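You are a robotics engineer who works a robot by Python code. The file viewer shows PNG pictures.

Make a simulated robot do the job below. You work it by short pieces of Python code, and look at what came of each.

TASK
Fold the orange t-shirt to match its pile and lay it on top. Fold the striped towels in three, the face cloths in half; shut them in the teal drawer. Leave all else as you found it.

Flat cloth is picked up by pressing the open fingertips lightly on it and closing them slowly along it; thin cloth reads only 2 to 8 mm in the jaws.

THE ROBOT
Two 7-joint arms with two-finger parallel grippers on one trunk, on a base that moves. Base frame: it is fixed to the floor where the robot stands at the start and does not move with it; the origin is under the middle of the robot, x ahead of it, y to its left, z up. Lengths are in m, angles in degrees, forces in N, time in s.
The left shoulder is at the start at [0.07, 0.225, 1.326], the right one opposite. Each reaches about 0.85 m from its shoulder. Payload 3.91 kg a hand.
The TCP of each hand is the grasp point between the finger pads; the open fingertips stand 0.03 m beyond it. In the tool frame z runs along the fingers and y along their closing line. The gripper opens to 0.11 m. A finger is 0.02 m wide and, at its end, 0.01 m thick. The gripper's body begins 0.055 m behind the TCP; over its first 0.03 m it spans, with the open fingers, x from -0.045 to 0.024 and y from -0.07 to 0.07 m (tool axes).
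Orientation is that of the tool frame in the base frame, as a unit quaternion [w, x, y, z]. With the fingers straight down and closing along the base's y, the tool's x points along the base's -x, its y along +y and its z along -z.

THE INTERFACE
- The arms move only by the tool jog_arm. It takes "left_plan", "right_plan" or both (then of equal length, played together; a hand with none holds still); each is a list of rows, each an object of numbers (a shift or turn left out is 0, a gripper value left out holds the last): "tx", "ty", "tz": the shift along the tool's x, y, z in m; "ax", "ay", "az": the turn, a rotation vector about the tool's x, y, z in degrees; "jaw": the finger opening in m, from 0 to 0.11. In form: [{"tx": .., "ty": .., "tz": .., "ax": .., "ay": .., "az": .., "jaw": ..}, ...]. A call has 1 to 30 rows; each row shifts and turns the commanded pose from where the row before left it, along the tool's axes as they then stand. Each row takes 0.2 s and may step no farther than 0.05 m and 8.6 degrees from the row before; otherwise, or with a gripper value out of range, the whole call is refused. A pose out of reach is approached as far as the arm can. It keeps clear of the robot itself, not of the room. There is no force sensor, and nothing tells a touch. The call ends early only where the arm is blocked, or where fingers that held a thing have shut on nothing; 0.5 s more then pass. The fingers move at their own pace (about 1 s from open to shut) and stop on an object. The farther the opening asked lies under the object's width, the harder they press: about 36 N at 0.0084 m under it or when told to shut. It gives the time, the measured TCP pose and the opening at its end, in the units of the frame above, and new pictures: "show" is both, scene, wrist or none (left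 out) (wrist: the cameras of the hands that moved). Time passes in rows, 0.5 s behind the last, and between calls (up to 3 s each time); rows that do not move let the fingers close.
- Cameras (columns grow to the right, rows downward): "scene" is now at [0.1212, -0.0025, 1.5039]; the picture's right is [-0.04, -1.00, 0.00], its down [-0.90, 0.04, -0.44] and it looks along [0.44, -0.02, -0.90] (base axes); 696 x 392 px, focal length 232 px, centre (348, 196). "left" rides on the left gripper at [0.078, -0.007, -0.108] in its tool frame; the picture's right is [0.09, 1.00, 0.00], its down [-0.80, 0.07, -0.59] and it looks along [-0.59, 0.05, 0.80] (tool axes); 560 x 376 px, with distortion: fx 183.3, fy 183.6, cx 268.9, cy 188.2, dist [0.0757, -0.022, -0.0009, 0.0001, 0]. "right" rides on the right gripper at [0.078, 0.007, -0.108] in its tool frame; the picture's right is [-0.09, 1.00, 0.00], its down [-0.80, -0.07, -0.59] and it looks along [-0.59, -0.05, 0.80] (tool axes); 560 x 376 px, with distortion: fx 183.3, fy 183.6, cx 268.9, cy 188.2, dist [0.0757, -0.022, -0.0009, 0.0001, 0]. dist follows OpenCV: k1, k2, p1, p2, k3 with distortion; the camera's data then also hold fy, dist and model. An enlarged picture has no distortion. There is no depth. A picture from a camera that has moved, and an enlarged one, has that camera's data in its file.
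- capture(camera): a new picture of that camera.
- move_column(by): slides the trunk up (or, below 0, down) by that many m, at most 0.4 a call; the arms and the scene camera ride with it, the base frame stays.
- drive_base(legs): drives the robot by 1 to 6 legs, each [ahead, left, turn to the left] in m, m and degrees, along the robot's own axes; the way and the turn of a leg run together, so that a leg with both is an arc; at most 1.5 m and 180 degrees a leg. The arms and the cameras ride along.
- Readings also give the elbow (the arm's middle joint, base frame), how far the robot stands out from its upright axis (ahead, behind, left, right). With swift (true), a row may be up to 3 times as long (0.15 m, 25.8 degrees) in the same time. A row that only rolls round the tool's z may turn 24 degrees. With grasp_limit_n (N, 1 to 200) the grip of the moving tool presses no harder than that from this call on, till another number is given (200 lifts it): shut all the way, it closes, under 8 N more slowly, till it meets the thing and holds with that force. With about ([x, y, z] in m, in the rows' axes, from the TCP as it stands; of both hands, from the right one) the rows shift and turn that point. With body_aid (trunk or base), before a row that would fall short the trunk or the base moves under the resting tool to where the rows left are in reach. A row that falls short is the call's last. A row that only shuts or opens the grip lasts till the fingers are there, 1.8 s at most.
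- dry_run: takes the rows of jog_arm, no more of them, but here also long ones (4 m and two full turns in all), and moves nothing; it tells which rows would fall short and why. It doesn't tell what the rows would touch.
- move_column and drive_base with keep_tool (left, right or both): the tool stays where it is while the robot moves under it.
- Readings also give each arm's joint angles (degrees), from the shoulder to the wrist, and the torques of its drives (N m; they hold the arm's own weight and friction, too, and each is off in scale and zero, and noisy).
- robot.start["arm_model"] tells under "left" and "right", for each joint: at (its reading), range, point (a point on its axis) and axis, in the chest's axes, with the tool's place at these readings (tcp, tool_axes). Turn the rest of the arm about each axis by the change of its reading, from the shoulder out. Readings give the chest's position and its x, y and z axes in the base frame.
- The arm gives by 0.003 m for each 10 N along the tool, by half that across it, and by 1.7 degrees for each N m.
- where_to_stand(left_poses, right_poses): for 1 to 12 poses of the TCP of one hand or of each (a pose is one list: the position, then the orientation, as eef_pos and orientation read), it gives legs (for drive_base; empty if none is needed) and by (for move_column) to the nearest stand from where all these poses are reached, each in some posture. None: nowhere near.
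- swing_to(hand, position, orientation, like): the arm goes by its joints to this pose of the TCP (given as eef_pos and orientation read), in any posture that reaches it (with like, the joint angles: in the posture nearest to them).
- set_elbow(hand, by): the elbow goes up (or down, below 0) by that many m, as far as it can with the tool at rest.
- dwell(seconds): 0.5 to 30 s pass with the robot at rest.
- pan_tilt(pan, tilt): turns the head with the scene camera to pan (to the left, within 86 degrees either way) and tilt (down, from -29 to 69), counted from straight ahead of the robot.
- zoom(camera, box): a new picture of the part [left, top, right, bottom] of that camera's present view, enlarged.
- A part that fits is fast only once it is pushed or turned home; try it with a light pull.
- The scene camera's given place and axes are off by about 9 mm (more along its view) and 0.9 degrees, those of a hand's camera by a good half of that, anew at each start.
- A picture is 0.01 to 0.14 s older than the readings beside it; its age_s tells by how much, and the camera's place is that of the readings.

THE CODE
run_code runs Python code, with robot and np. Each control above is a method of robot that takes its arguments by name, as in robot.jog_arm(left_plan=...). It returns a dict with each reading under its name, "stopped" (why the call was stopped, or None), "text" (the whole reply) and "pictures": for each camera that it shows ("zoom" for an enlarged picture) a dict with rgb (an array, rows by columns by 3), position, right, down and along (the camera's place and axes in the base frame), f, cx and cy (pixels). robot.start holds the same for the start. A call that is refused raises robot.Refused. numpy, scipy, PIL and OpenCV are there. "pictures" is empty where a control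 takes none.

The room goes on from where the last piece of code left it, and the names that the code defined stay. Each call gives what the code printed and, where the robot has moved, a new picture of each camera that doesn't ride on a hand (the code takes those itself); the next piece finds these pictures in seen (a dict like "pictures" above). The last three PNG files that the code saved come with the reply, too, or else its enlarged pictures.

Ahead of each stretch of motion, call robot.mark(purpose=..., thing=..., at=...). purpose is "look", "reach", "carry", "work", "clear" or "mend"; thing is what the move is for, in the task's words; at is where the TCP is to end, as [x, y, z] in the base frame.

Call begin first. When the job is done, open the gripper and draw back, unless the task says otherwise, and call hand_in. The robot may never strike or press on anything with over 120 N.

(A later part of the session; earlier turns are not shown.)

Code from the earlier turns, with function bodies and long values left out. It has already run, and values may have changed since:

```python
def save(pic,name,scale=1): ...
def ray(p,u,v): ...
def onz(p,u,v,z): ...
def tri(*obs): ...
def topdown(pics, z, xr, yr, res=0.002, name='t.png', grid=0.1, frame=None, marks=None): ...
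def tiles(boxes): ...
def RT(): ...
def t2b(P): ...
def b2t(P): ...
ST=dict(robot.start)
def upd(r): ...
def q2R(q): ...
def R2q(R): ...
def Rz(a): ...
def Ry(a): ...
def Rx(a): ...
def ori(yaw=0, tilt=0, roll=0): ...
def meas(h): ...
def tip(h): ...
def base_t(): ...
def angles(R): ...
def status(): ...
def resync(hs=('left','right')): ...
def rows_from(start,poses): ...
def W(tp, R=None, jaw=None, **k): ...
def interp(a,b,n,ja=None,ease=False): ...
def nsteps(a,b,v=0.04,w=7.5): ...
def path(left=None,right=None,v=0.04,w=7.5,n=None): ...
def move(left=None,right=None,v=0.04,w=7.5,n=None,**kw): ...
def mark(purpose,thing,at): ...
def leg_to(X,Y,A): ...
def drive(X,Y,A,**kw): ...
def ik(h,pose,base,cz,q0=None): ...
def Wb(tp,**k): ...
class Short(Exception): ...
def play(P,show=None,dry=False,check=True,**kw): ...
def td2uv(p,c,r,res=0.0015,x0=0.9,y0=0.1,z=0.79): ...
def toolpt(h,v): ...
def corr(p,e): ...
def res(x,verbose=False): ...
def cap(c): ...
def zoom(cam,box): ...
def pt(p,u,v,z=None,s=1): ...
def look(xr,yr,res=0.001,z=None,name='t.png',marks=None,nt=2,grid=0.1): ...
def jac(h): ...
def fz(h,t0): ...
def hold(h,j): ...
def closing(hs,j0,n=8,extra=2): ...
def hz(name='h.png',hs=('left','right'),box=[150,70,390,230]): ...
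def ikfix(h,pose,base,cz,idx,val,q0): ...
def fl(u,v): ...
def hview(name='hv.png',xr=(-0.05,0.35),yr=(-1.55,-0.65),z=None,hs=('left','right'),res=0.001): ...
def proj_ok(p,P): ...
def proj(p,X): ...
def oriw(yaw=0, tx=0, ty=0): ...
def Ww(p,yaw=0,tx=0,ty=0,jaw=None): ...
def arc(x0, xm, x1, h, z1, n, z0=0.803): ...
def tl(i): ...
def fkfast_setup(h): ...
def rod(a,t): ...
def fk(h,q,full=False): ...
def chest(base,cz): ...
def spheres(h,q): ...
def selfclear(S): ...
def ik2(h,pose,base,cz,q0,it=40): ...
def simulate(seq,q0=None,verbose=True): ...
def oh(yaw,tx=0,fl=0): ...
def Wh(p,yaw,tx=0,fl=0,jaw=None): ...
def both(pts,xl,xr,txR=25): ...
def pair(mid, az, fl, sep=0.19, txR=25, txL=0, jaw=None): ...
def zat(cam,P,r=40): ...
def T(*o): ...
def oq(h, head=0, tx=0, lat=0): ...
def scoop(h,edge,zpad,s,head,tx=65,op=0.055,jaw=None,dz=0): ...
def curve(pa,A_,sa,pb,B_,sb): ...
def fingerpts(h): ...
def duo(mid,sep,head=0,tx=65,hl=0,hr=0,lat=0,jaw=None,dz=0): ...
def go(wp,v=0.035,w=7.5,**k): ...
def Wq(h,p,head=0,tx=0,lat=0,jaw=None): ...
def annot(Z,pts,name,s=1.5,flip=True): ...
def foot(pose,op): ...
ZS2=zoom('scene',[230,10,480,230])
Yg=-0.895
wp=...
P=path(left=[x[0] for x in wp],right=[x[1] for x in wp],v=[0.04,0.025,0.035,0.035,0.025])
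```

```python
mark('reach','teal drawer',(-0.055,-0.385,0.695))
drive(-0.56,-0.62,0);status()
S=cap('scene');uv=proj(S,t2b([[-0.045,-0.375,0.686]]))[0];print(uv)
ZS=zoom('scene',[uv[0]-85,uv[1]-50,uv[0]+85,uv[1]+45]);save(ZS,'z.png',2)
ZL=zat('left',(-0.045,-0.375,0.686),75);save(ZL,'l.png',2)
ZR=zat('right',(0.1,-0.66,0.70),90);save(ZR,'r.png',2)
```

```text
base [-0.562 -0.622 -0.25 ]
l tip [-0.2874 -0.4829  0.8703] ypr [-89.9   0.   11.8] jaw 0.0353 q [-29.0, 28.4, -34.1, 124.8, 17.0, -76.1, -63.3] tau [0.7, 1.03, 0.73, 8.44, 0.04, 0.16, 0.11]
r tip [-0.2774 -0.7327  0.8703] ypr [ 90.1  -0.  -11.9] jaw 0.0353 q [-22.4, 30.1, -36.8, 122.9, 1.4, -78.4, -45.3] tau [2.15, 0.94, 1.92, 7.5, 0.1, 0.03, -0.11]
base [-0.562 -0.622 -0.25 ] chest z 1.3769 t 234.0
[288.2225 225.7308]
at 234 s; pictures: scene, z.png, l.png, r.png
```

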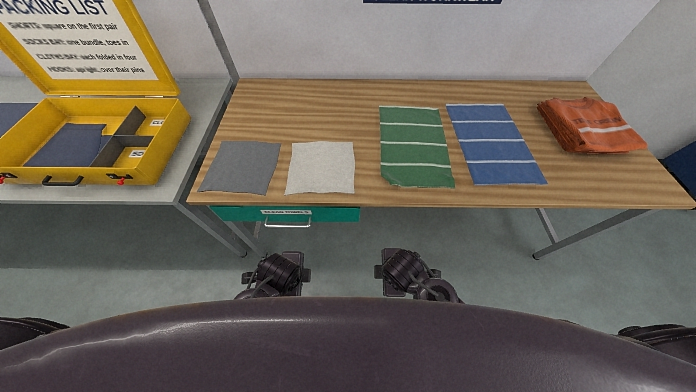

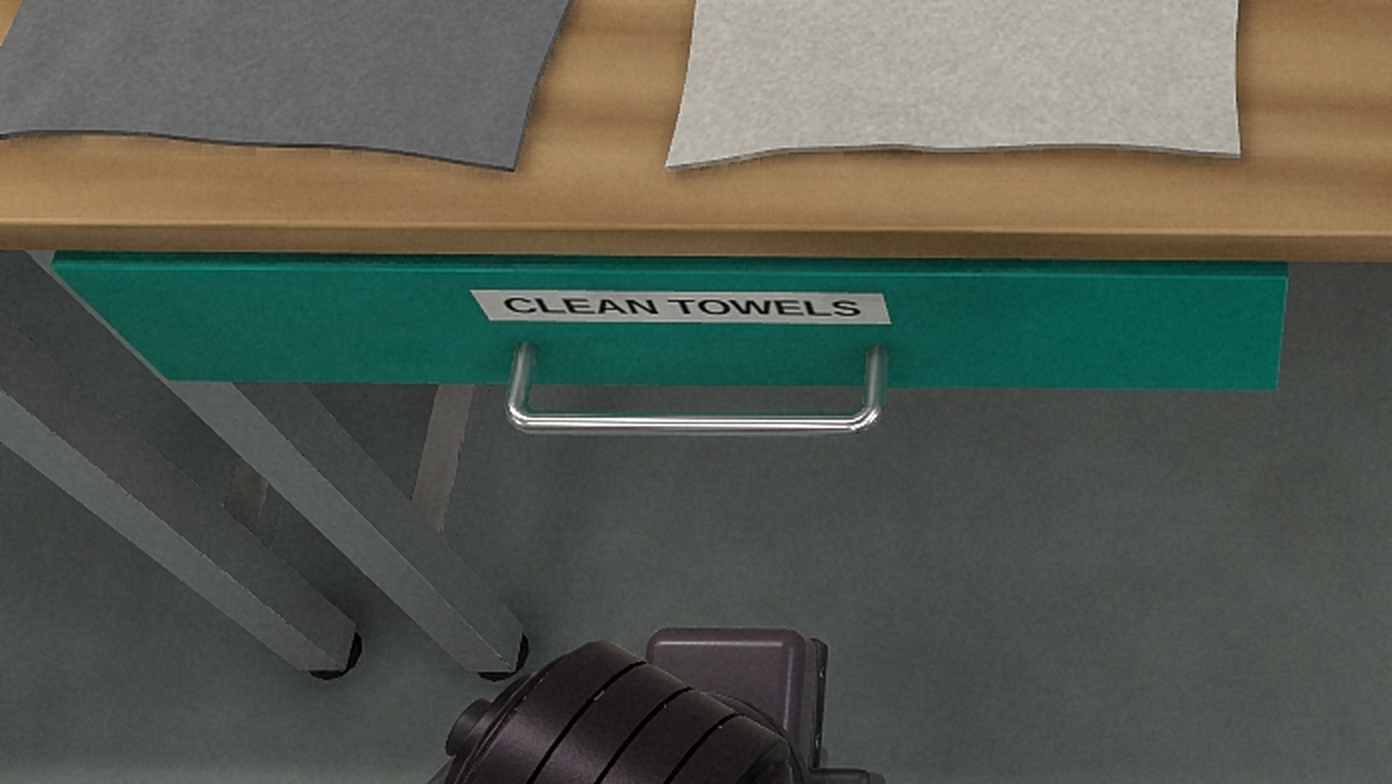

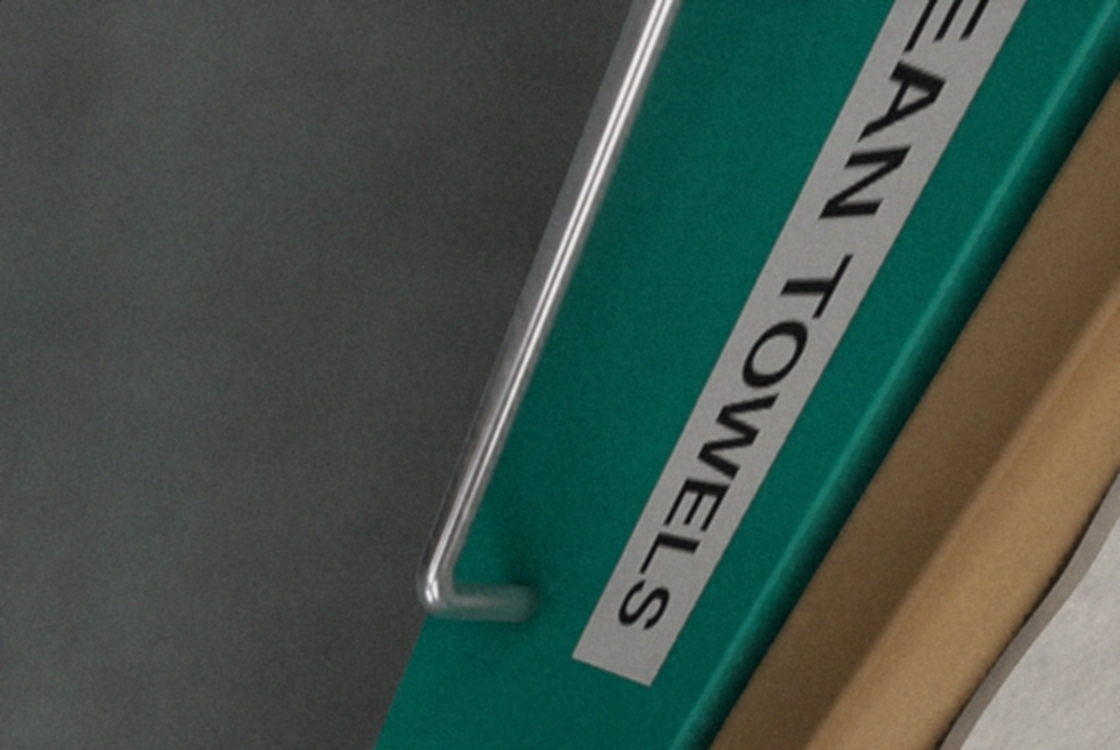

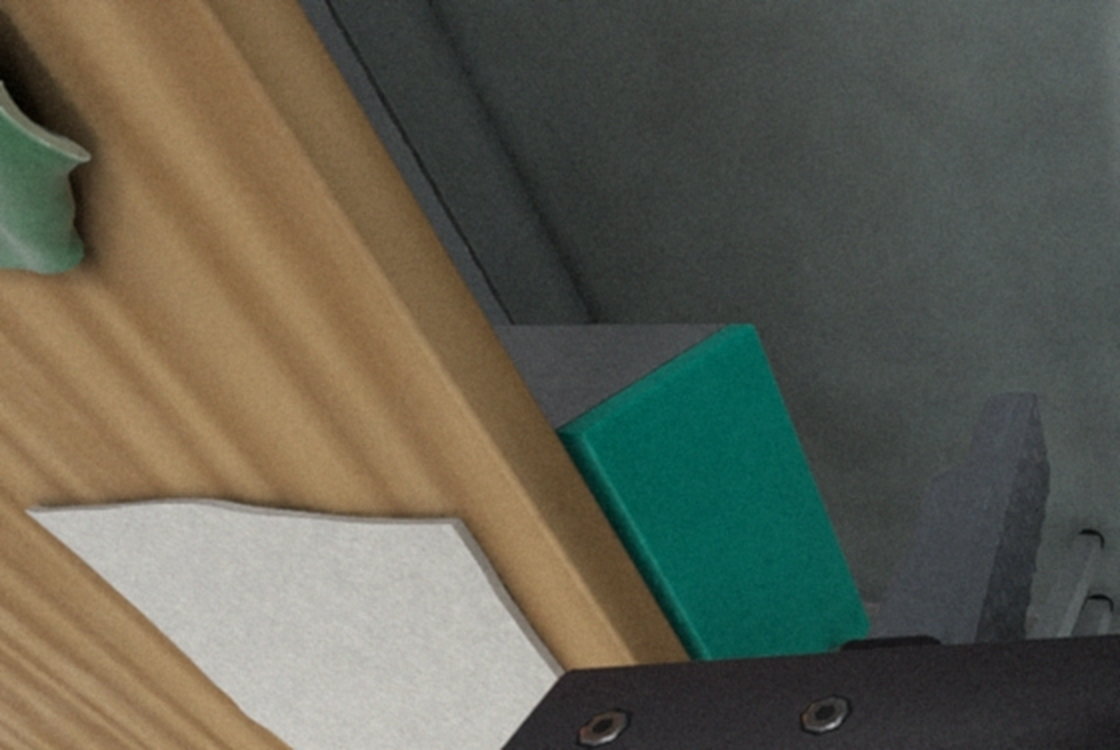

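```python
print('corner R',T((ZS,870,423,2),(ZL,430,603,2)))
print('base R',T((ZS,877,352,2),(ZL,530,603,2)))
print('label',T((ZS,886,294,2),(ZL,650,687,2)),T((ZS,891,324,2),(ZL,572,658,2)))
print('front BR',T((ZS,1276,389,2),(ZR,754,326,2)),'TR',T((ZS,1286,278,2),(ZR,580,436,2)))
curve(ZL,[(640,30),(560,250),(480,470)],2,ZS,[(520,422),(860,425)],2)
print(pt(ZS,170,380,z=0.64,s=2),pt(ZS,53,266,z=0.765,s=2))
```

```text
corner R (array([-0.051 , -0.4637,  0.6948]), [0.0008, 0.0008])
base R (array([-0.011 , -0.4627,  0.6945]), [0.0001, 0.0001])
label (array([-0.0079, -0.4746,  0.7508]), [0.0002, 0.0002]) (array([-0.009 , -0.4737,  0.7204]), [0.0009, 0.0009])
front BR (array([-0.0082, -0.6666,  0.6479]), [0.001, 0.001]) TR (array([-0.0076, -0.6665,  0.7706]), [0.0002, 0.0002])
(640, 30) [-0.0482 -0.3226  0.6858] 0.0011
(560, 250) [-0.0487 -0.3692  0.6878] 0.0001
(480, 470) [-0.0522 -0.424   0.695 ] 0.0007
[-0.0054 -0.0774  0.64  ] [-0.0051 -0.078   0.765 ]
at 234 s; pictures: none, as the robot has not moved
```

```python
bar=np.array([-0.051,-0.375,0.694]);tb=50;fa=np.array([np.sin(np.radians(tb)),0,-np.cos(np.radians(tb))])
def Hd(pull=0,back=0,jaw=None): return Wq('left',bar+fa*(0.021-back)-[pull,0,0],0,tb,jaw=jaw)
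P=path(left=[Hd(0,0.075,jaw=0.036),Hd(0,0)],v=[0.04,0.018]);play(P);status()
hz('h0.png',hs=('left',),box=[100,20,440,250])
r=play({'left':[hold('left',0)]},check=False,grasp_limit_n=22);print(ST['left_gripper_width'])
mark('work','teal drawer',bar-[0.33,0,0])
t0=np.array(ST['left_joint torques'])
move(left=[Hd(0.015),Hd(0.20)],v=[0.008,0.025]);status()
```

```text
l tip [-0.0339 -0.376   0.6814] ypr [-89.8  -0.   50.1] jaw 0.0353 q [5.8, 12.8, -29.3, 44.5, 11.9, 0.2, -60.1] tau [8.25, 2.77, 1.48, 6.2, 0.86, 0.63, 0.08]
r tip [-0.2767 -0.7333  0.87  ] ypr [ 89.9   0.  -11.8] jaw 0.0353 q [-22.3, 30.4, -37.0, 122.9, 1.6, -78.3, -45.1] tau [1.41, 1.71, 1.34, 8.18, 0.24, 0.13, -0.01]
base [-0.562 -0.622 -0.25 ] chest z 1.3776 t 236.8
0.0119
l tip [-0.2343 -0.3753  0.6788] ypr [-89.9   0.1  50. ] jaw 0.0119 q [-24.1, 20.3, -30.7, 68.4, 24.4, 4.8, -59.8] tau [1.62, 3.29, 2.15, 7.05, 1.85, 1.44, 0.1]
r tip [-0.2774 -0.7329  0.8703] ypr [ 90.1  -0.  -11.9] jaw 0.0353 q [-22.4, 30.3, -36.9, 122.8, 1.5, -78.3, -45.2] tau [2.23, 0.79, 1.93, 7.63, 0.11, 0.04, -0.11]
base [-0.562 -0.622 -0.25 ] chest z 1.3776 t 240.7
at 241 s; pictures: scene, h0.png
```

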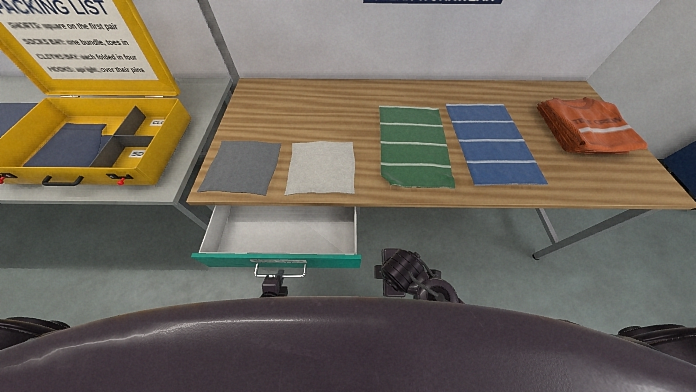

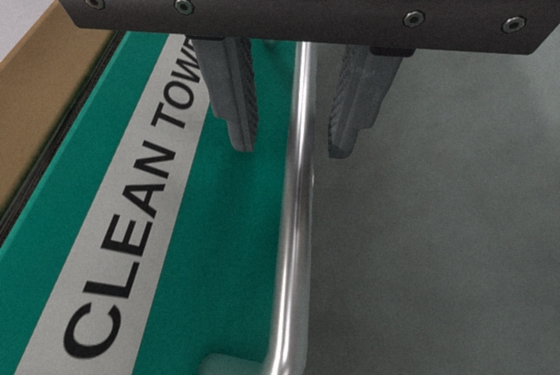

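```python
ZS=zoom('scene',[180,190,375,300]);save(ZS,'z.png',2)
hz('h0.png',hs=('left',),box=[0,0,560,376])
```

```text
at 241 s; pictures: z.png, h0.png
```

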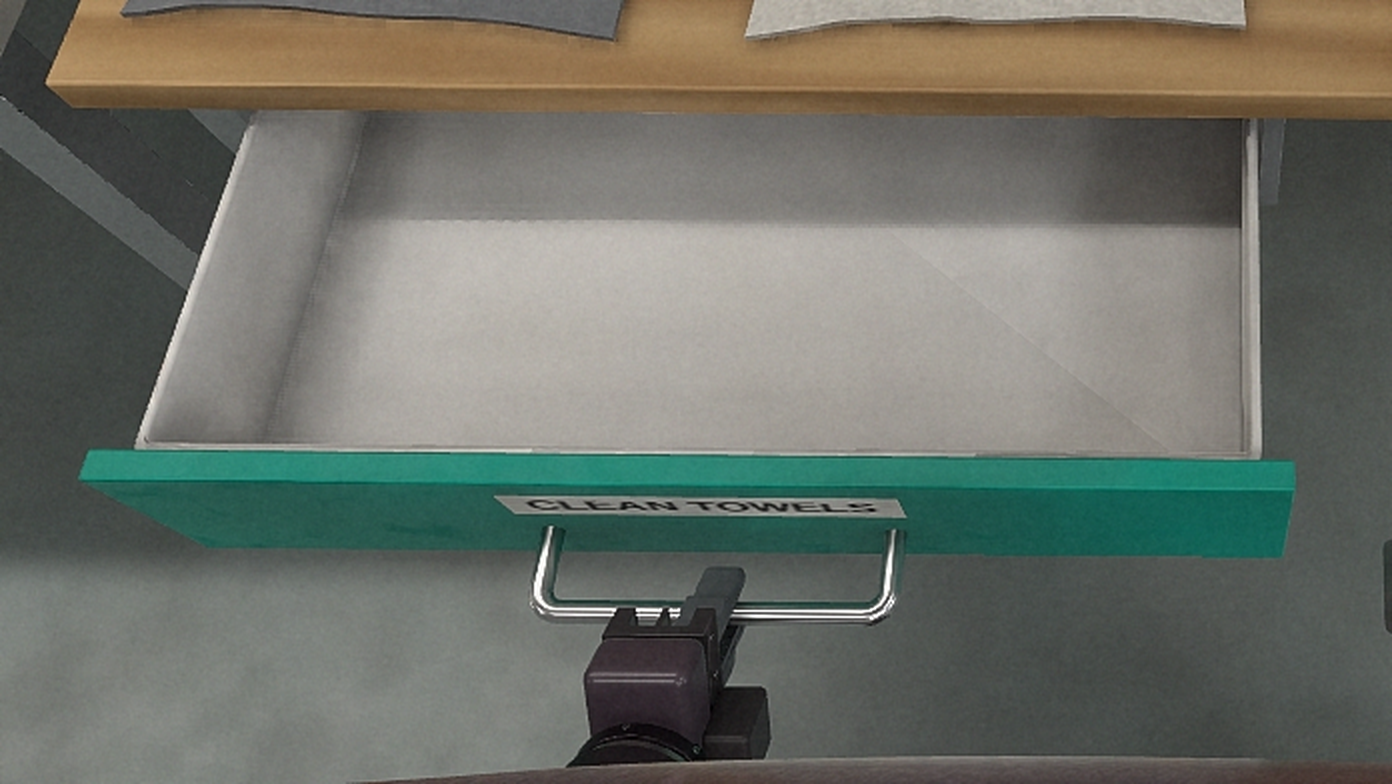

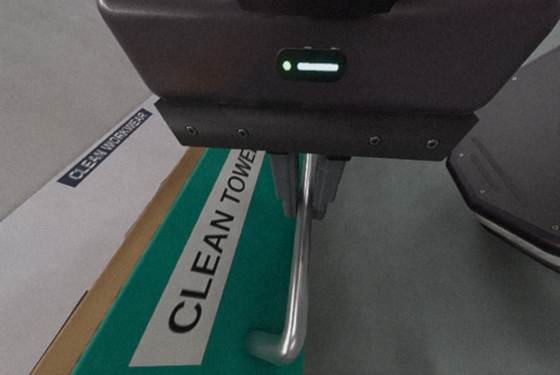

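```python
def pull_to(d0,d1):
    move(left=Hd(d1),v=0.016)
    e=tip('left')-(Hd(d1)[0]+0.03*Hd(d1)[1][:,2]);print(d1,e,ST['left_gripper_width'],ST['left_joint torques']);return e
last=0.2
for d in(0.245,0.275,0.30):
    e=pull_to(last,d);last=d
    if e[0]>0.003: break
ZS=zoom('scene',[170,190,375,305]);save(ZS,'z.png',2)
hz('h0.png',hs=('left',),box=[100,20,440,250])
```

```text
0.245 [ 0.0026 -0.0003 -0.0016] 0.0119 [-1.22, 3.13, 0.81, 6.3, 1.6, 1.35, 0.12]
0.275 [ 0.0021 -0.0004 -0.0016] 0.0119 [-2.2, 2.37, 0.77, 5.64, 1.68, 1.4, 0.16]
0.3 [ 0.0022 -0.0005 -0.0016] 0.0119 [-3.96, 3.01, 0.13, 5.81, 1.76, 1.37, 0.08]
at 243 s; pictures: scene, z.png, h0.png
```

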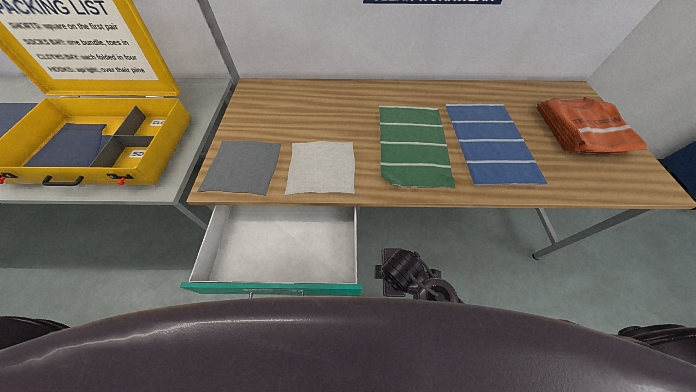

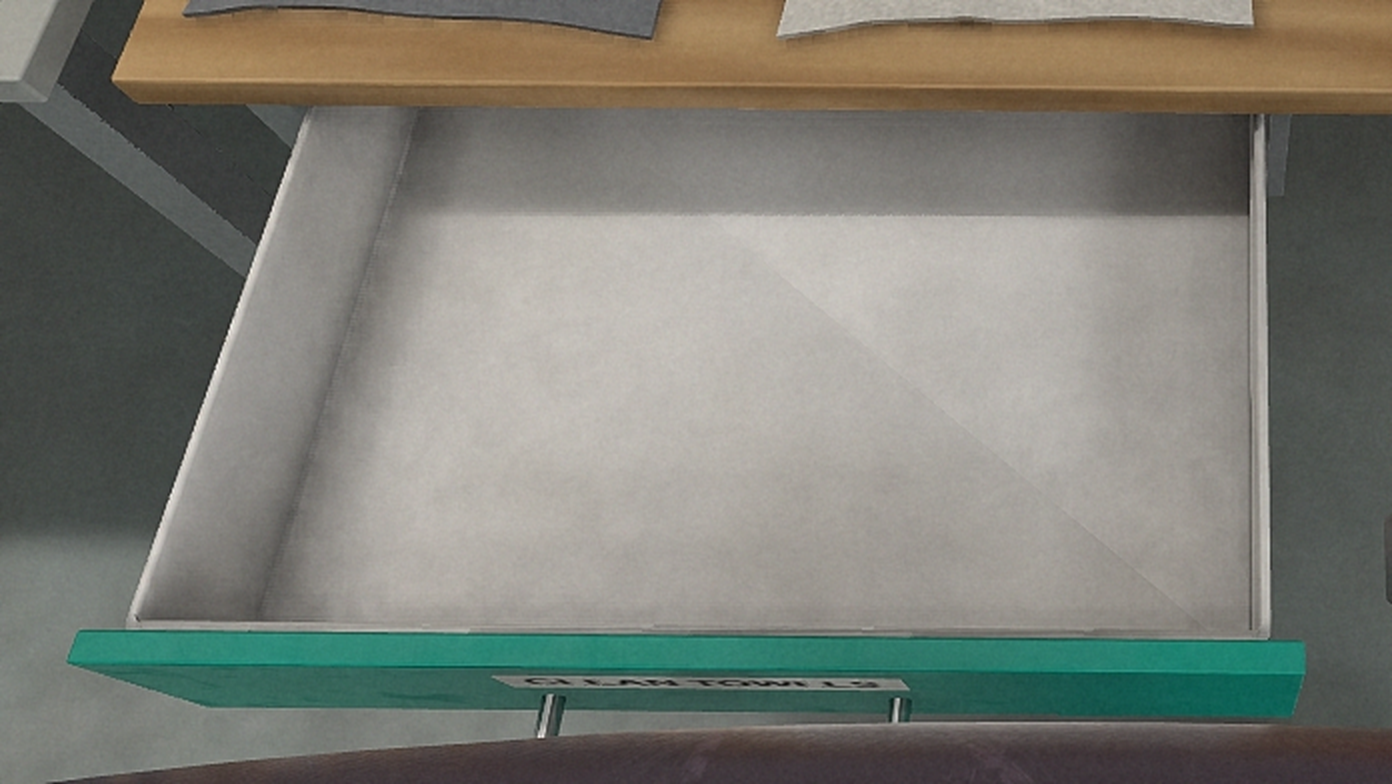

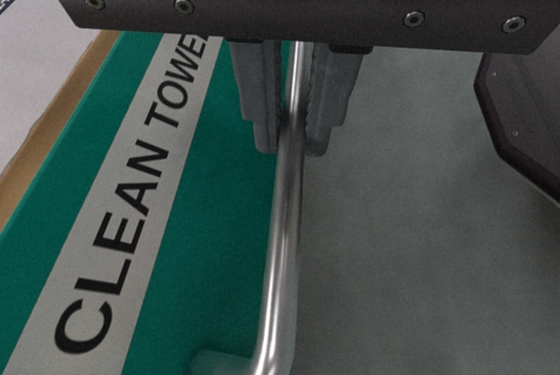

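```python
for z in(0.655,0.66,0.67):
    a=pt(ZS,1205,625,z=z,s=2);b=pt(ZS,715,215,z=z,s=2);l1=pt(ZS,262,610,z=z,s=2);l2=pt(ZS,412,130,z=z,s=2)
    k=(b[0]-a[0])/(b[1]-a[1]);print(z,a,b,l1,l2,'X at left wall',a[0]+k*(l1[1]-a[1]),'at right',a[0]+k*(-0.645-a[1]))
for z in(0.75,0.76): print(z,pt(ZS,140,615,z=z,s=2),pt(ZS,305,125,z=z,s=2),pt(ZS,1255,628,z=z,s=2),pt(ZS,1257,125,z=z,s=2))
print(pt(ZS,78,631,z=0.771,s=2),pt(ZS,68,661,z=0.771,s=2),pt(ZS,1303,642,z=0.771,s=2),pt(ZS,1305,674,z=0.771,s=2))
```

```text
0.655 [-0.2563 -0.6209  0.655 ] [-0.0113 -0.3077  0.655 ] [-0.2541 -0.0997  0.655 ] [ 0.0473 -0.0993  0.655 ] X at left wall 0.15137869123586795 at right -0.275164154028087
0.66 [-0.2573 -0.6209  0.66  ] [-0.0137 -0.3094  0.66  ] [-0.2551 -0.1026  0.66  ] [ 0.0446 -0.1022  0.66  ] X at left wall 0.14812431577157747 at right -0.2761665036906654
0.67 [-0.2593 -0.6209  0.67  ] [-0.0184 -0.3129  0.67  ] [-0.2572 -0.1083  0.67  ] [ 0.0393 -0.1079  0.67  ] X at left wall 0.14161556484299642 at right -0.2781712030158226
0.75 [-0.2765 -0.095   0.75  ] [-0.001  -0.0906  0.75  ] [-0.2766 -0.6456  0.75  ] [ 0.0057 -0.6483  0.75  ]
0.76 [-0.2785 -0.1015  0.76  ] [-0.0064 -0.0971  0.76  ] [-0.2786 -0.6453  0.76  ] [ 0.0003 -0.648   0.76  ]
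[-0.2883 -0.0817  0.771 ] [-0.3019 -0.0823  0.771 ] [-0.2869 -0.6679  0.771 ] [-0.3013 -0.6686  0.771 ]
at 243 s; pictures: none, as the robot has not moved
```

```python
for d in(0.325,0.345,0.365):
    e=pull_to(last,d);last=d
    ZS=zoom('scene',[160,190,375,305])
    if e[0]>0.0035: break
save(ZS,'z.png',2)
hz('h0.png',hs=('left',),box=[100,20,440,250]);status()
```

```text
0.325 [ 0.0027 -0.0005 -0.0016] 0.0119 [-6.03, 2.9, 0.13, 4.82, 1.9, 1.28, 0.1]
0.345 [ 0.0024 -0.0005 -0.0016] 0.0119 [-6.0, 2.44, 0.2, 4.22, 1.93, 1.36, 0.07]
0.365 [ 0.0023 -0.0006 -0.0016] 0.0119 [-6.58, 2.61, -0.03, 3.66, 1.75, 1.21, 0.13]
l tip [-0.3976 -0.3756  0.6789] ypr [-90.    0.1  50.2] jaw 0.0119 q [-40.2, 19.4, -32.2, 67.2, 34.6, 19.5, -57.9] tau [-6.58, 2.61, -0.03, 3.66, 1.75, 1.21, 0.13]
r tip [-0.2773 -0.7329  0.8702] ypr [ 89.9  -0.  -11.9] jaw 0.0353 q [-22.4, 30.1, -36.7, 122.7, 1.4, -78.4, -45.3] tau [2.12, 1.47, 1.51, 7.77, 0.19, 0.13, -0.05]
base [-0.562 -0.622 -0.25 ] chest z 1.3776 t 245.7
at 246 s; pictures: scene, z.png, h0.png
```

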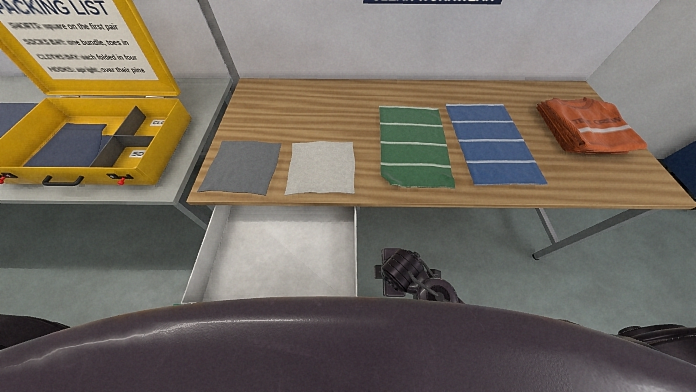

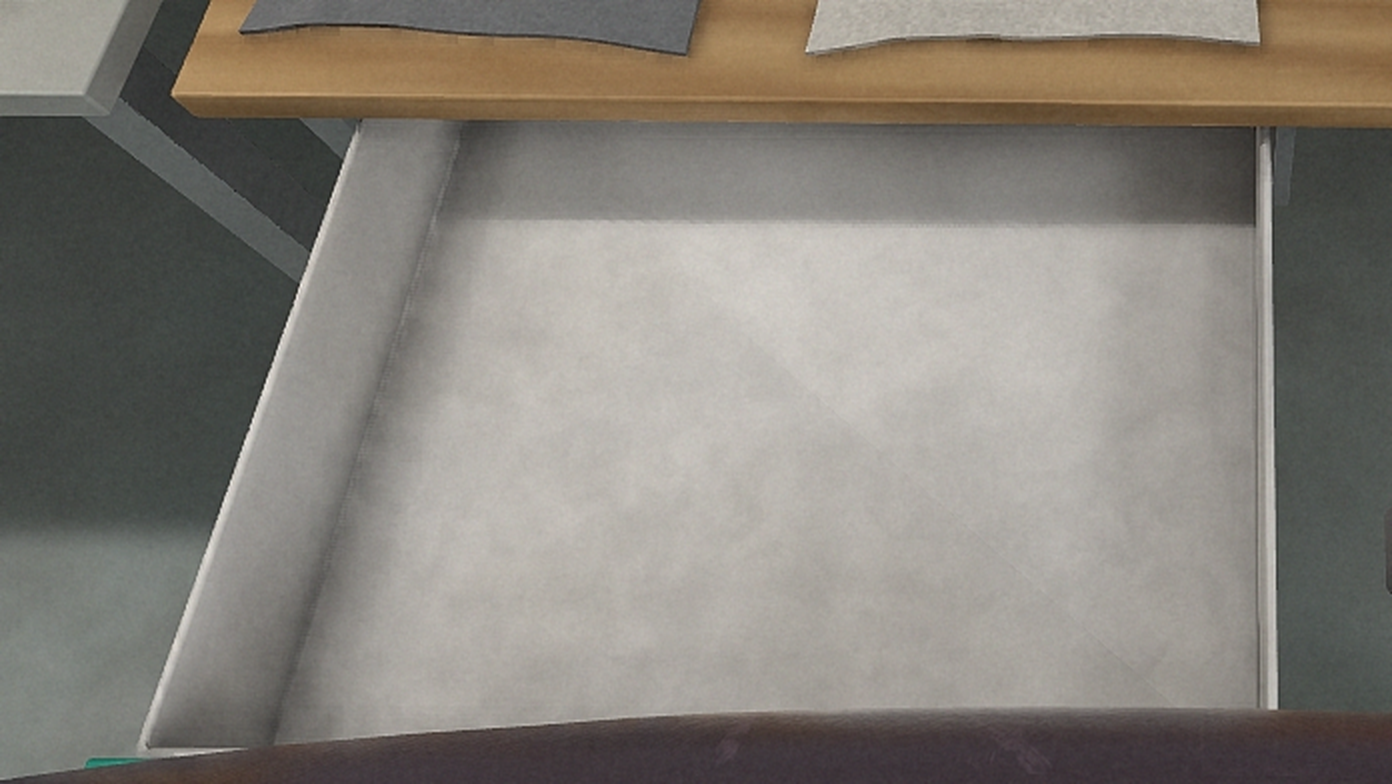

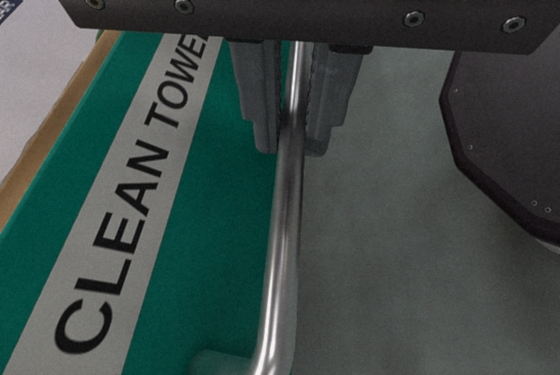

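```python
move(left=Hd(0.385),v=0.01);e=tip('left')-(Hd(0.385)[0]+0.03*fa);print(e,ST['left_gripper_width'],ST['left_joint torques'])
hz('h0.png',hs=('left',),box=[100,20,440,250])
mark('clear','teal drawer',(-0.28,-0.50,0.90))
play({'left':[hold('left',0.036)]},check=False,grasp_limit_n=200)
P=path(left=[Hd(0.385,0.045),Wq('left',(-0.455,-0.385,0.80),0,35),Wq('left',(-0.39,-0.43,0.865),0,22),Wq('left',(-0.27,-0.50,0.88),0,15)],v=[0.02,0.035,0.04,0.04])
play(P);status()
ZS=zoom('scene',[150,190,375,305]);save(ZS,'z.png',2)
```

```text
[ 0.0035 -0.0006 -0.0016] 0.0119 [-8.41, 2.15, -0.44, 2.93, 1.89, 1.34, 0.1]
l tip [-0.2695 -0.5004  0.8802] ypr [-90.2  -0.2  15.3] jaw 0.0356 q [-21.0, 29.0, -45.7, 123.3, 39.0, -75.9, -76.5] tau [1.57, 0.48, 0.92, 8.79, 0.03, 0.39, 0.12]
r tip [-0.2776 -0.7331  0.8703] ypr [ 89.9  -0.  -11.9] jaw 0.0353 q [-22.4, 30.3, -36.8, 122.9, 1.5, -78.4, -45.2] tau [1.66, 0.74, 1.84, 7.65, 0.12, 0.06, -0.11]
base [-0.562 -0.622 -0.25 ] chest z 1.3768 t 251.3
at 251 s; pictures: scene, h0.png, z.png
```

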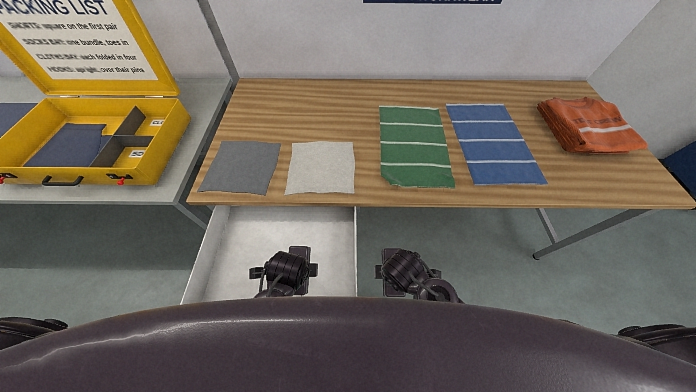

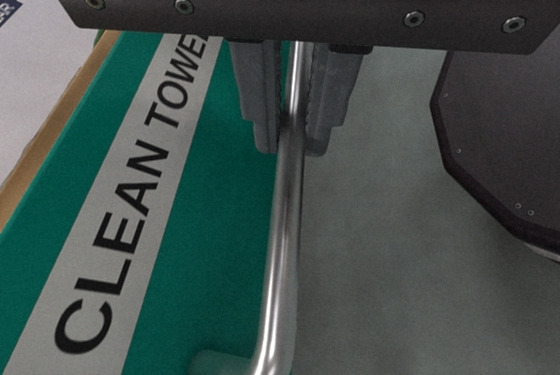

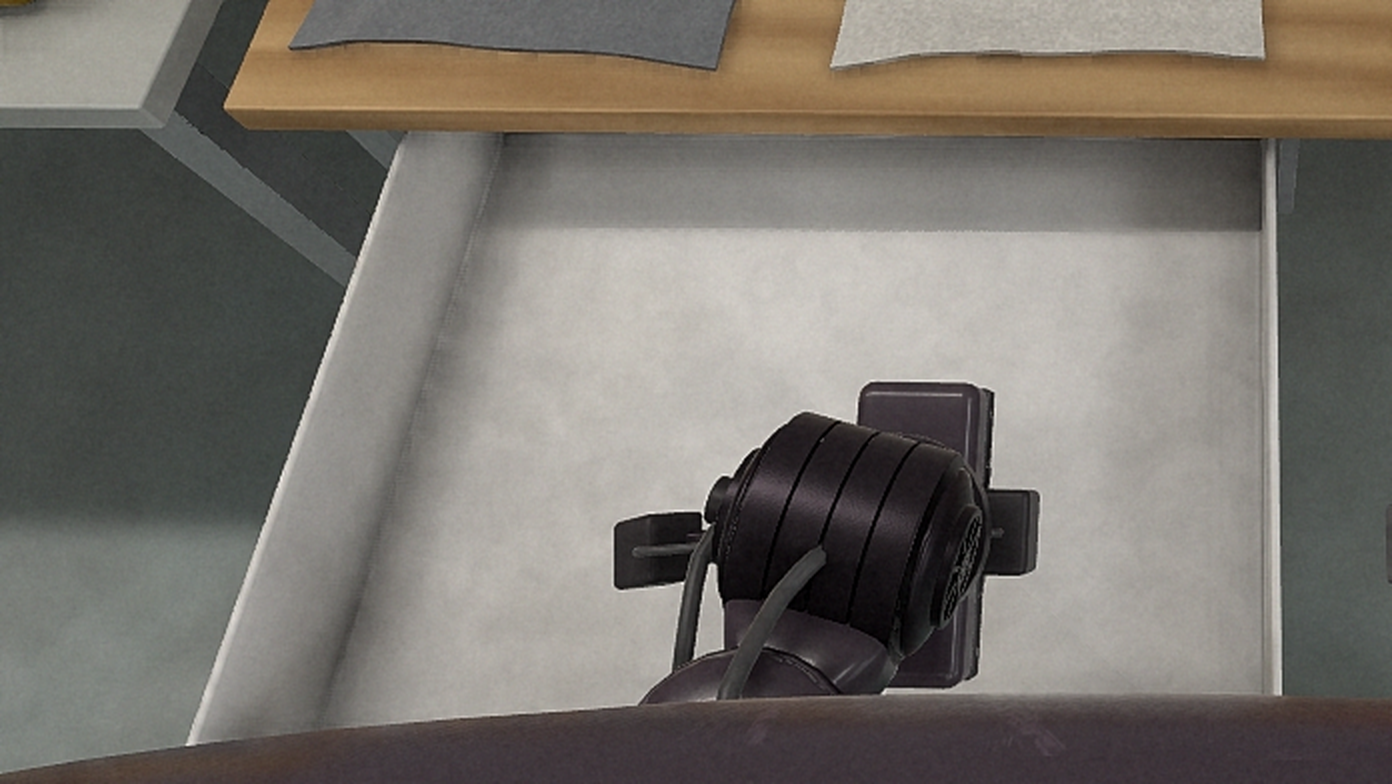

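```python
mark('reach','green striped towel',(0.222,-0.80,0.835))
drive(-0.32,-0.915,0);status()
pics=look((-0.02,0.66),(-1.5,-0.6),res=0.0008,z=0.804)
```

```text
base [-0.32  -0.905  0.25 ]
l tip [-0.0263 -0.791   0.88  ] ypr [-89.9   0.   14.9] jaw 0.0356 q [-21.8, 28.0, -44.3, 123.3, 38.1, -76.0, -77.0] tau [2.24, 1.26, 0.42, 8.69, 0.2, 0.37, 0.18]
r tip [-0.0331 -1.0234  0.8698] ypr [ 90.2  -0.  -11.8] jaw 0.0353 q [-22.4, 30.0, -36.7, 122.8, 1.4, -78.5, -45.3] tau [2.06, 1.62, 1.4, 8.12, 0.25, 0.17, -0.02]
base [-0.32  -0.905  0.25 ] chest z 1.3768 t 254.2
at 254 s; pictures: scene, t.png
```

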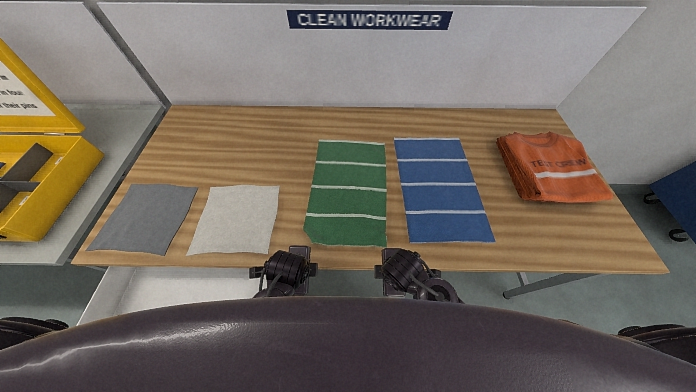

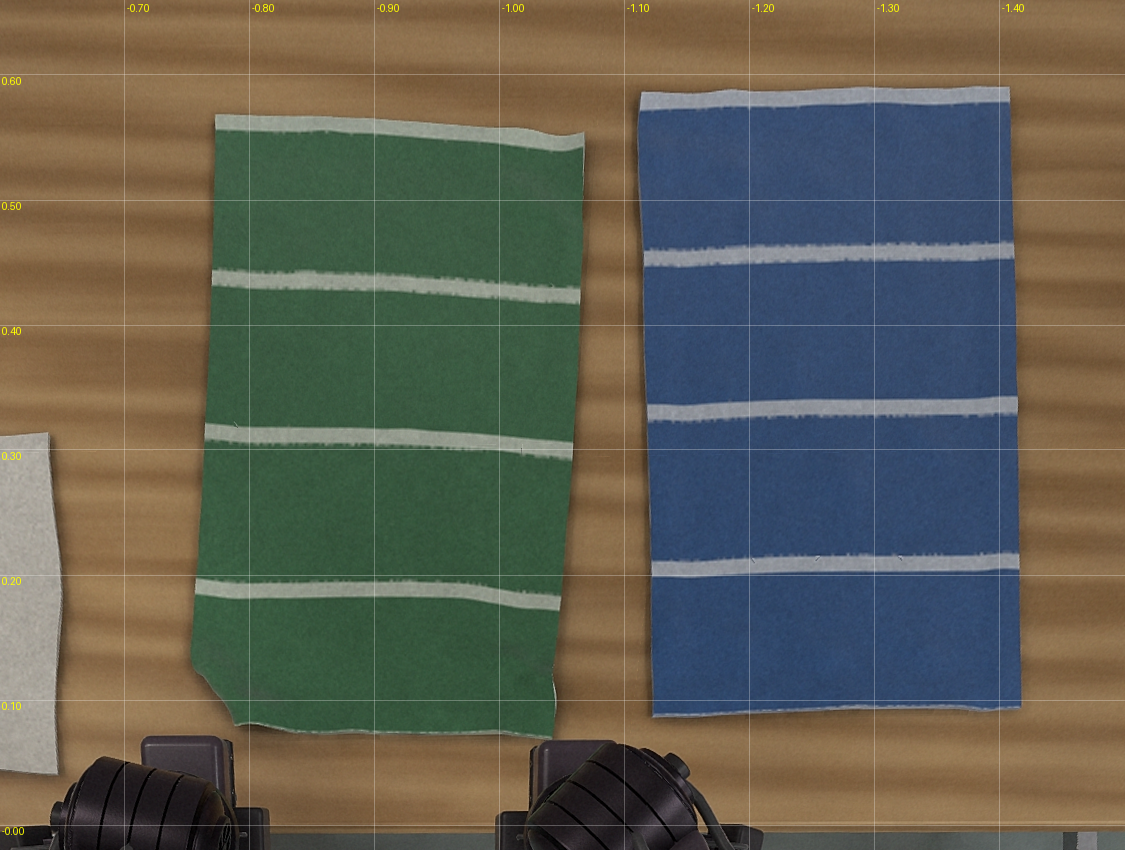

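```python
def pinch(gL,gR,head,op=0.036,zc=0.8015,hov=0.83,tx=0):
    gL=np.r_[gL[:2],0];gR=np.r_[gR[:2],0]
    move(left=[Wq('left',gL+[-0.008,0,hov+0.012],head,tx+2,jaw=op),Wq('left',gL+[0,0,0.813],head,tx),Wq('left',gL+[0,0,zc],head,tx)],
         right=[Wq('right',gR+[-0.008,0,hov+0.012],head,tx+2,jaw=op),Wq('right',gR+[0,0,0.813],head,tx),Wq('right',gR+[0,0,zc],head,tx)],v=[0.04,0.016,0.007])
    print('touch',tip('left'),tip('right'))
    js=[j for j in np.arange(op-0.007,0.011,-0.007)]+[0]
    play({h:[hold(h,j) for j in js] for h in('left','right')},check=False,grasp_limit_n=200)
    status()
pinch((0.223,-0.797),(0.216,-1.017),-2);hz()
```

```text
touch [ 0.2231 -0.7968  0.8038] [ 0.2162 -1.0158  0.804 ]
l tip [ 0.224  -0.797   0.8038] ypr [-91.9   0.4   0.3] jaw 0.0056 q [21.8, -7.3, -11.8, 57.0, 11.1, -79.2, -89.5] tau [11.95, -2.65, -0.42, 6.71, 0.05, 0.02, 0.18]
r tip [ 0.2164 -1.0158  0.8041] ypr [88.2  0.   0.2] jaw 0.0056 q [21.1, -3.2, -13.5, 59.2, -10.9, -80.3, -63.5] tau [13.14, -2.37, 0.64, 6.38, 0.02, 0.14, -0.06]
base [-0.32  -0.906  0.25 ] chest z 1.3768 t 263.5
at 264 s; pictures: scene, h.png
```

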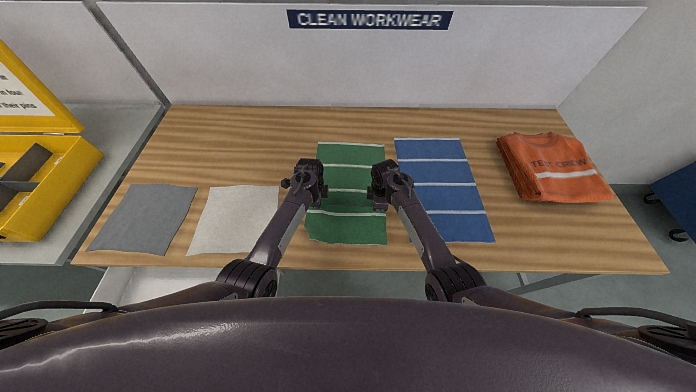

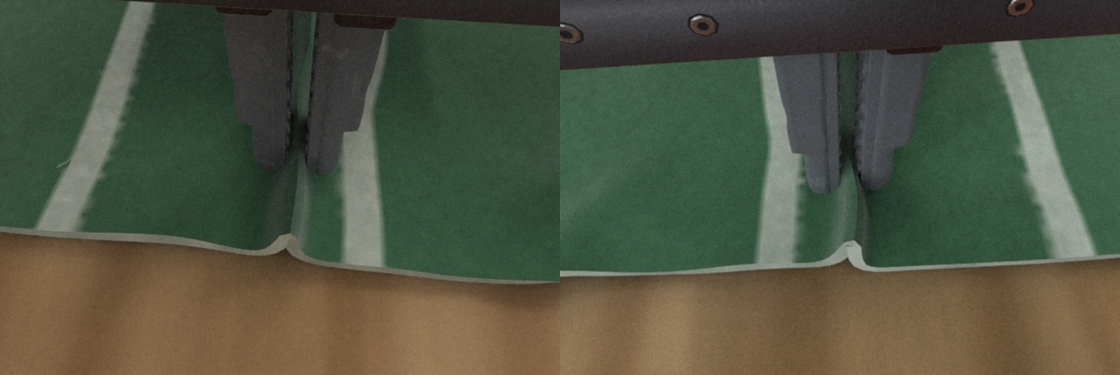

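```python
mark('carry','green striped towel',(-0.22,-0.26,0.72))
def legs_via(pts):
    x,y,a=base_t();out=[]
    for X,Y in pts:
        d=Rz(-a)[:2,:2]@np.array([X-x,Y-y]);out.append([float(d[0]),float(d[1]),0.0]);x,y=X,Y
    return out
def drive_via(pts):
    r=upd(robot.drive_base(legs=legs_via(pts)));resync();print('base',np.round(base_t(),3))
wp=[duo((0.222,-0.907,0.83),0.222,-2,4),duo((0.23,-0.907,0.95),0.224,-1,24),duo((0.20,-0.907,1.09),0.224,0,42),duo((0.13,-0.907,1.19),0.224,0,52)]
go(wp,v=[0.015,0.03,0.035,0.035]);hz('h0.png',box=[0,0,560,376])
drive_via([(-0.47,-0.80),(-0.57,-0.372)]);status()
ZS=zoom('scene',[230,90,470,300]);save(ZS,'z.png',1.8);hz(box=[0,0,560,376])
```

```text
base [-0.568 -0.378  0.15 ]
l tip [-0.121  -0.2615  1.1912] ypr [-90.4   0.2  52. ] jaw 0.0053 q [123.7, 26.4, -113.9, 143.9, -84.3, -35.7, 118.9] tau [11.39, 0.26, 5.07, -2.12, -0.7, -0.8, 0.06]
r tip [-0.1216 -0.4855  1.1912] ypr [ 89.9  -0.2 -51.9] jaw 0.0053 q [124.8, 23.8, -114.4, 143.5, -84.7, -34.4, 121.6] tau [11.93, 0.45, 5.25, -2.5, -0.84, -0.79, -0.13]
base [-0.568 -0.378  0.15 ] chest z 1.3775 t 278.0
at 279 s; pictures: scene, h0.png, z.png, h.png
```

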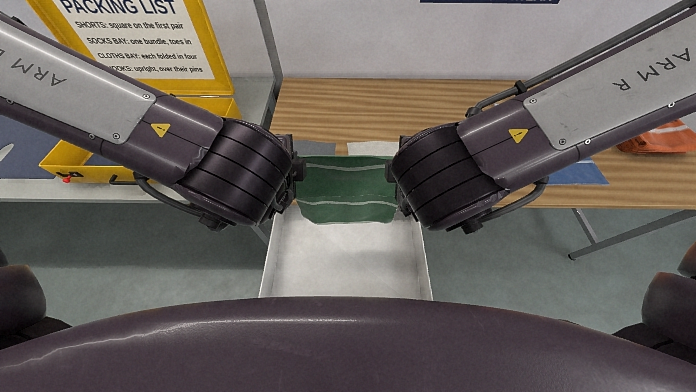

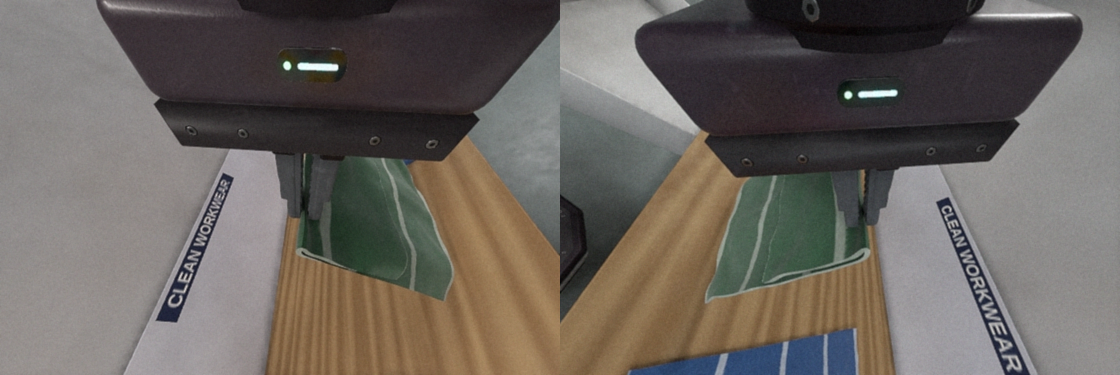

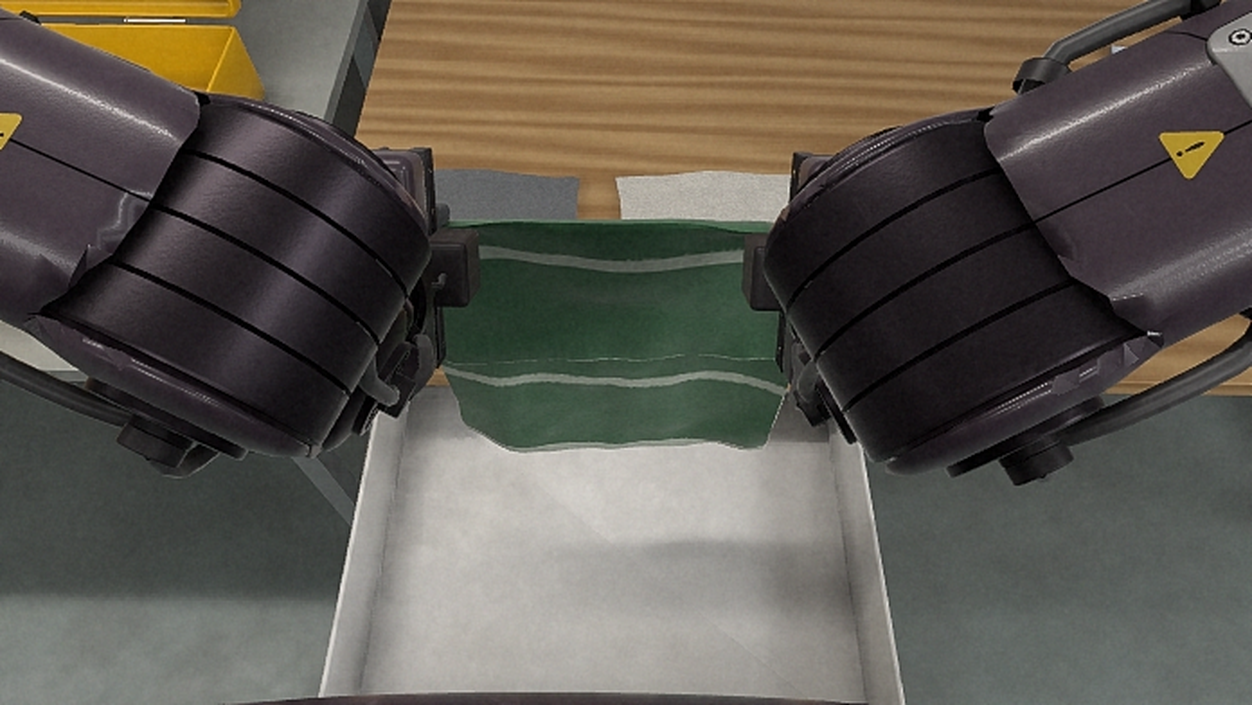

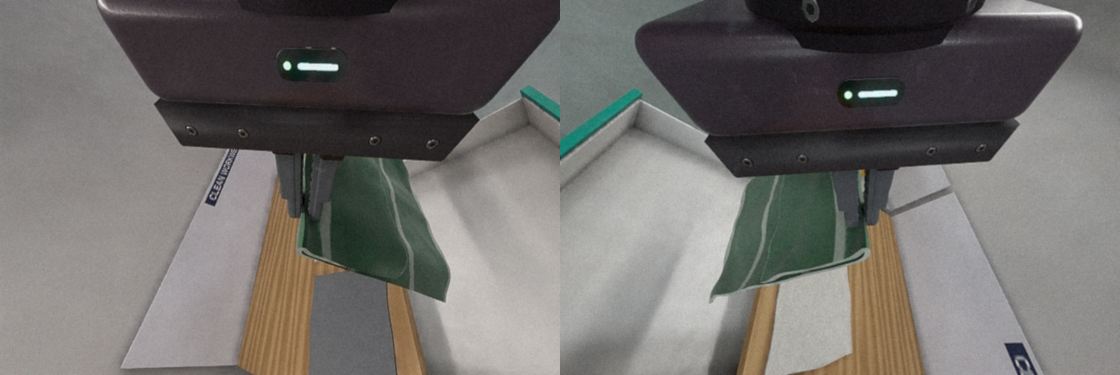

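```python
ZL=zoom('left',[0,0,560,376]);ZR=zoom('right',[0,0,560,376]);H,Wd=ZL['rgb'].shape[:2]
def FL(u,v): return (ZL,Wd-1-u,H-1-v,1)
def FR(u,v): return (ZR,Wd-1-(u-560),H-1-v,1)
print('bottom L',T(FL(446,301),(ZS,466,420,1.8)),'bottom R',T(FR(709,302),(ZS,766,444,1.8)))
def onplane(o,axis,val):
    p,u,v,s=o;a,d=ray(p,u/s,v/s);a=b2t(a);d=d@RT();return a+d*(val-a[axis])/d[axis]
for nm,o in(('Lfloor',FL(530,125)),('Ltop',FL(524,100)),('Rfloor',FR(632,125)),('Rtop',FR(637,100))): print(nm,onplane(o,1,-0.099 if nm[0]=='L' else -0.646),onplane(o,0,-0.361))
print(pt(ZS,362,690,z=0.657,s=1.8),pt(ZS,402,430,z=0.657,s=1.8),pt(ZS,862,690,z=0.657,s=1.8),pt(ZS,831,440,z=0.657,s=1.8))
print(pt(ZS,322,690,z=0.76,s=1.8),pt(ZS,900,690,z=0.76,s=1.8))
```

```text
bottom L (array([-0.1102, -0.2296,  0.8986]), [0.0035, 0.0035]) bottom R (array([-0.1187, -0.5168,  0.8832]), [0.0013, 0.0013])
Lfloor [-0.2042 -0.099   1.3904] [-0.361  -0.6312  0.6719]
Ltop [-0.2036 -0.099   1.3721] [-0.361  -0.6212  0.7784]
Rfloor [-0.2127 -0.646   1.3879] [-0.361  -0.0984  0.664 ]
Rtop [-0.2117 -0.646   1.3699] [-0.361  -0.117   0.7801]
[-0.3115 -0.1031  0.657 ] [-0.0008 -0.0964  0.657 ] [-0.3036 -0.6424  0.657 ] [-0.0063 -0.647   0.657 ]
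[-0.3267 -0.0964  0.76  ] [-0.3187 -0.6488  0.76  ]
at 280 s; pictures: 555_zoom.png, 556_zoom.png
```

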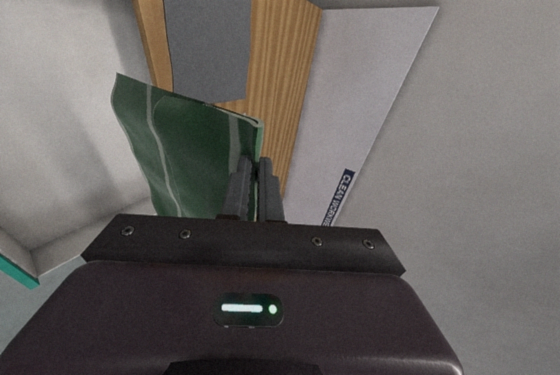

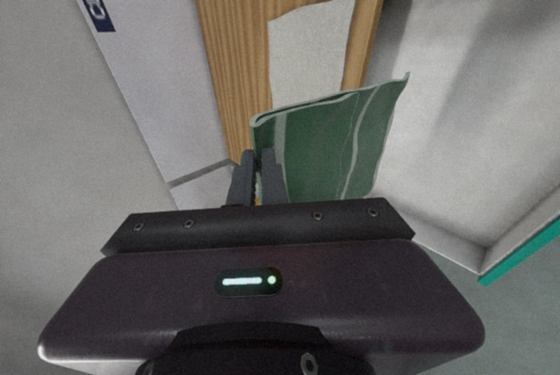

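```python
mark('work','green striped towel',(-0.22,-0.26,0.71))
drive_via([(-0.67,-0.374)])
Yd=-0.372
def st(pts,sep=0.224,Y=None): return [duo((x,Yd if Y is None else Y,z),sep,0,tx) for x,z,tx in pts]
go(st([(-0.262,1.07,48),(-0.262,1.005,45),(-0.205,0.962,45),(-0.06,0.845,45),(-0.036,0.827,45)]),v=[0.04,0.03,0.022,0.028,0.02]);status()
pics=look((-0.4,0.1),(-0.7,-0.05),res=0.0007,z=0.663);hz(box=[0,0,560,376])
```

```text
base [-0.669 -0.374 -0.15 ]
l tip [-0.0321 -0.26    0.8252] ypr [-90.3  -0.2  44.8] jaw 0.004 q [67.7, 17.0, -126.1, 64.6, -10.9, -37.3, 41.1] tau [16.81, 0.0, 5.77, 0.15, 0.89, -0.58, 0.1]
r tip [-0.0332 -0.4847  0.8251] ypr [ 89.8  -0.  -44.8] jaw 0.0053 q [66.6, 18.0, -124.0, 65.0, -10.6, -38.2, 39.3] tau [17.75, -0.14, 6.16, -0.06, 0.99, -0.55, -0.06]
base [-0.669 -0.374 -0.15 ] chest z 1.3778 t 287.3
at 288 s; pictures: scene, t.png, h.png
```

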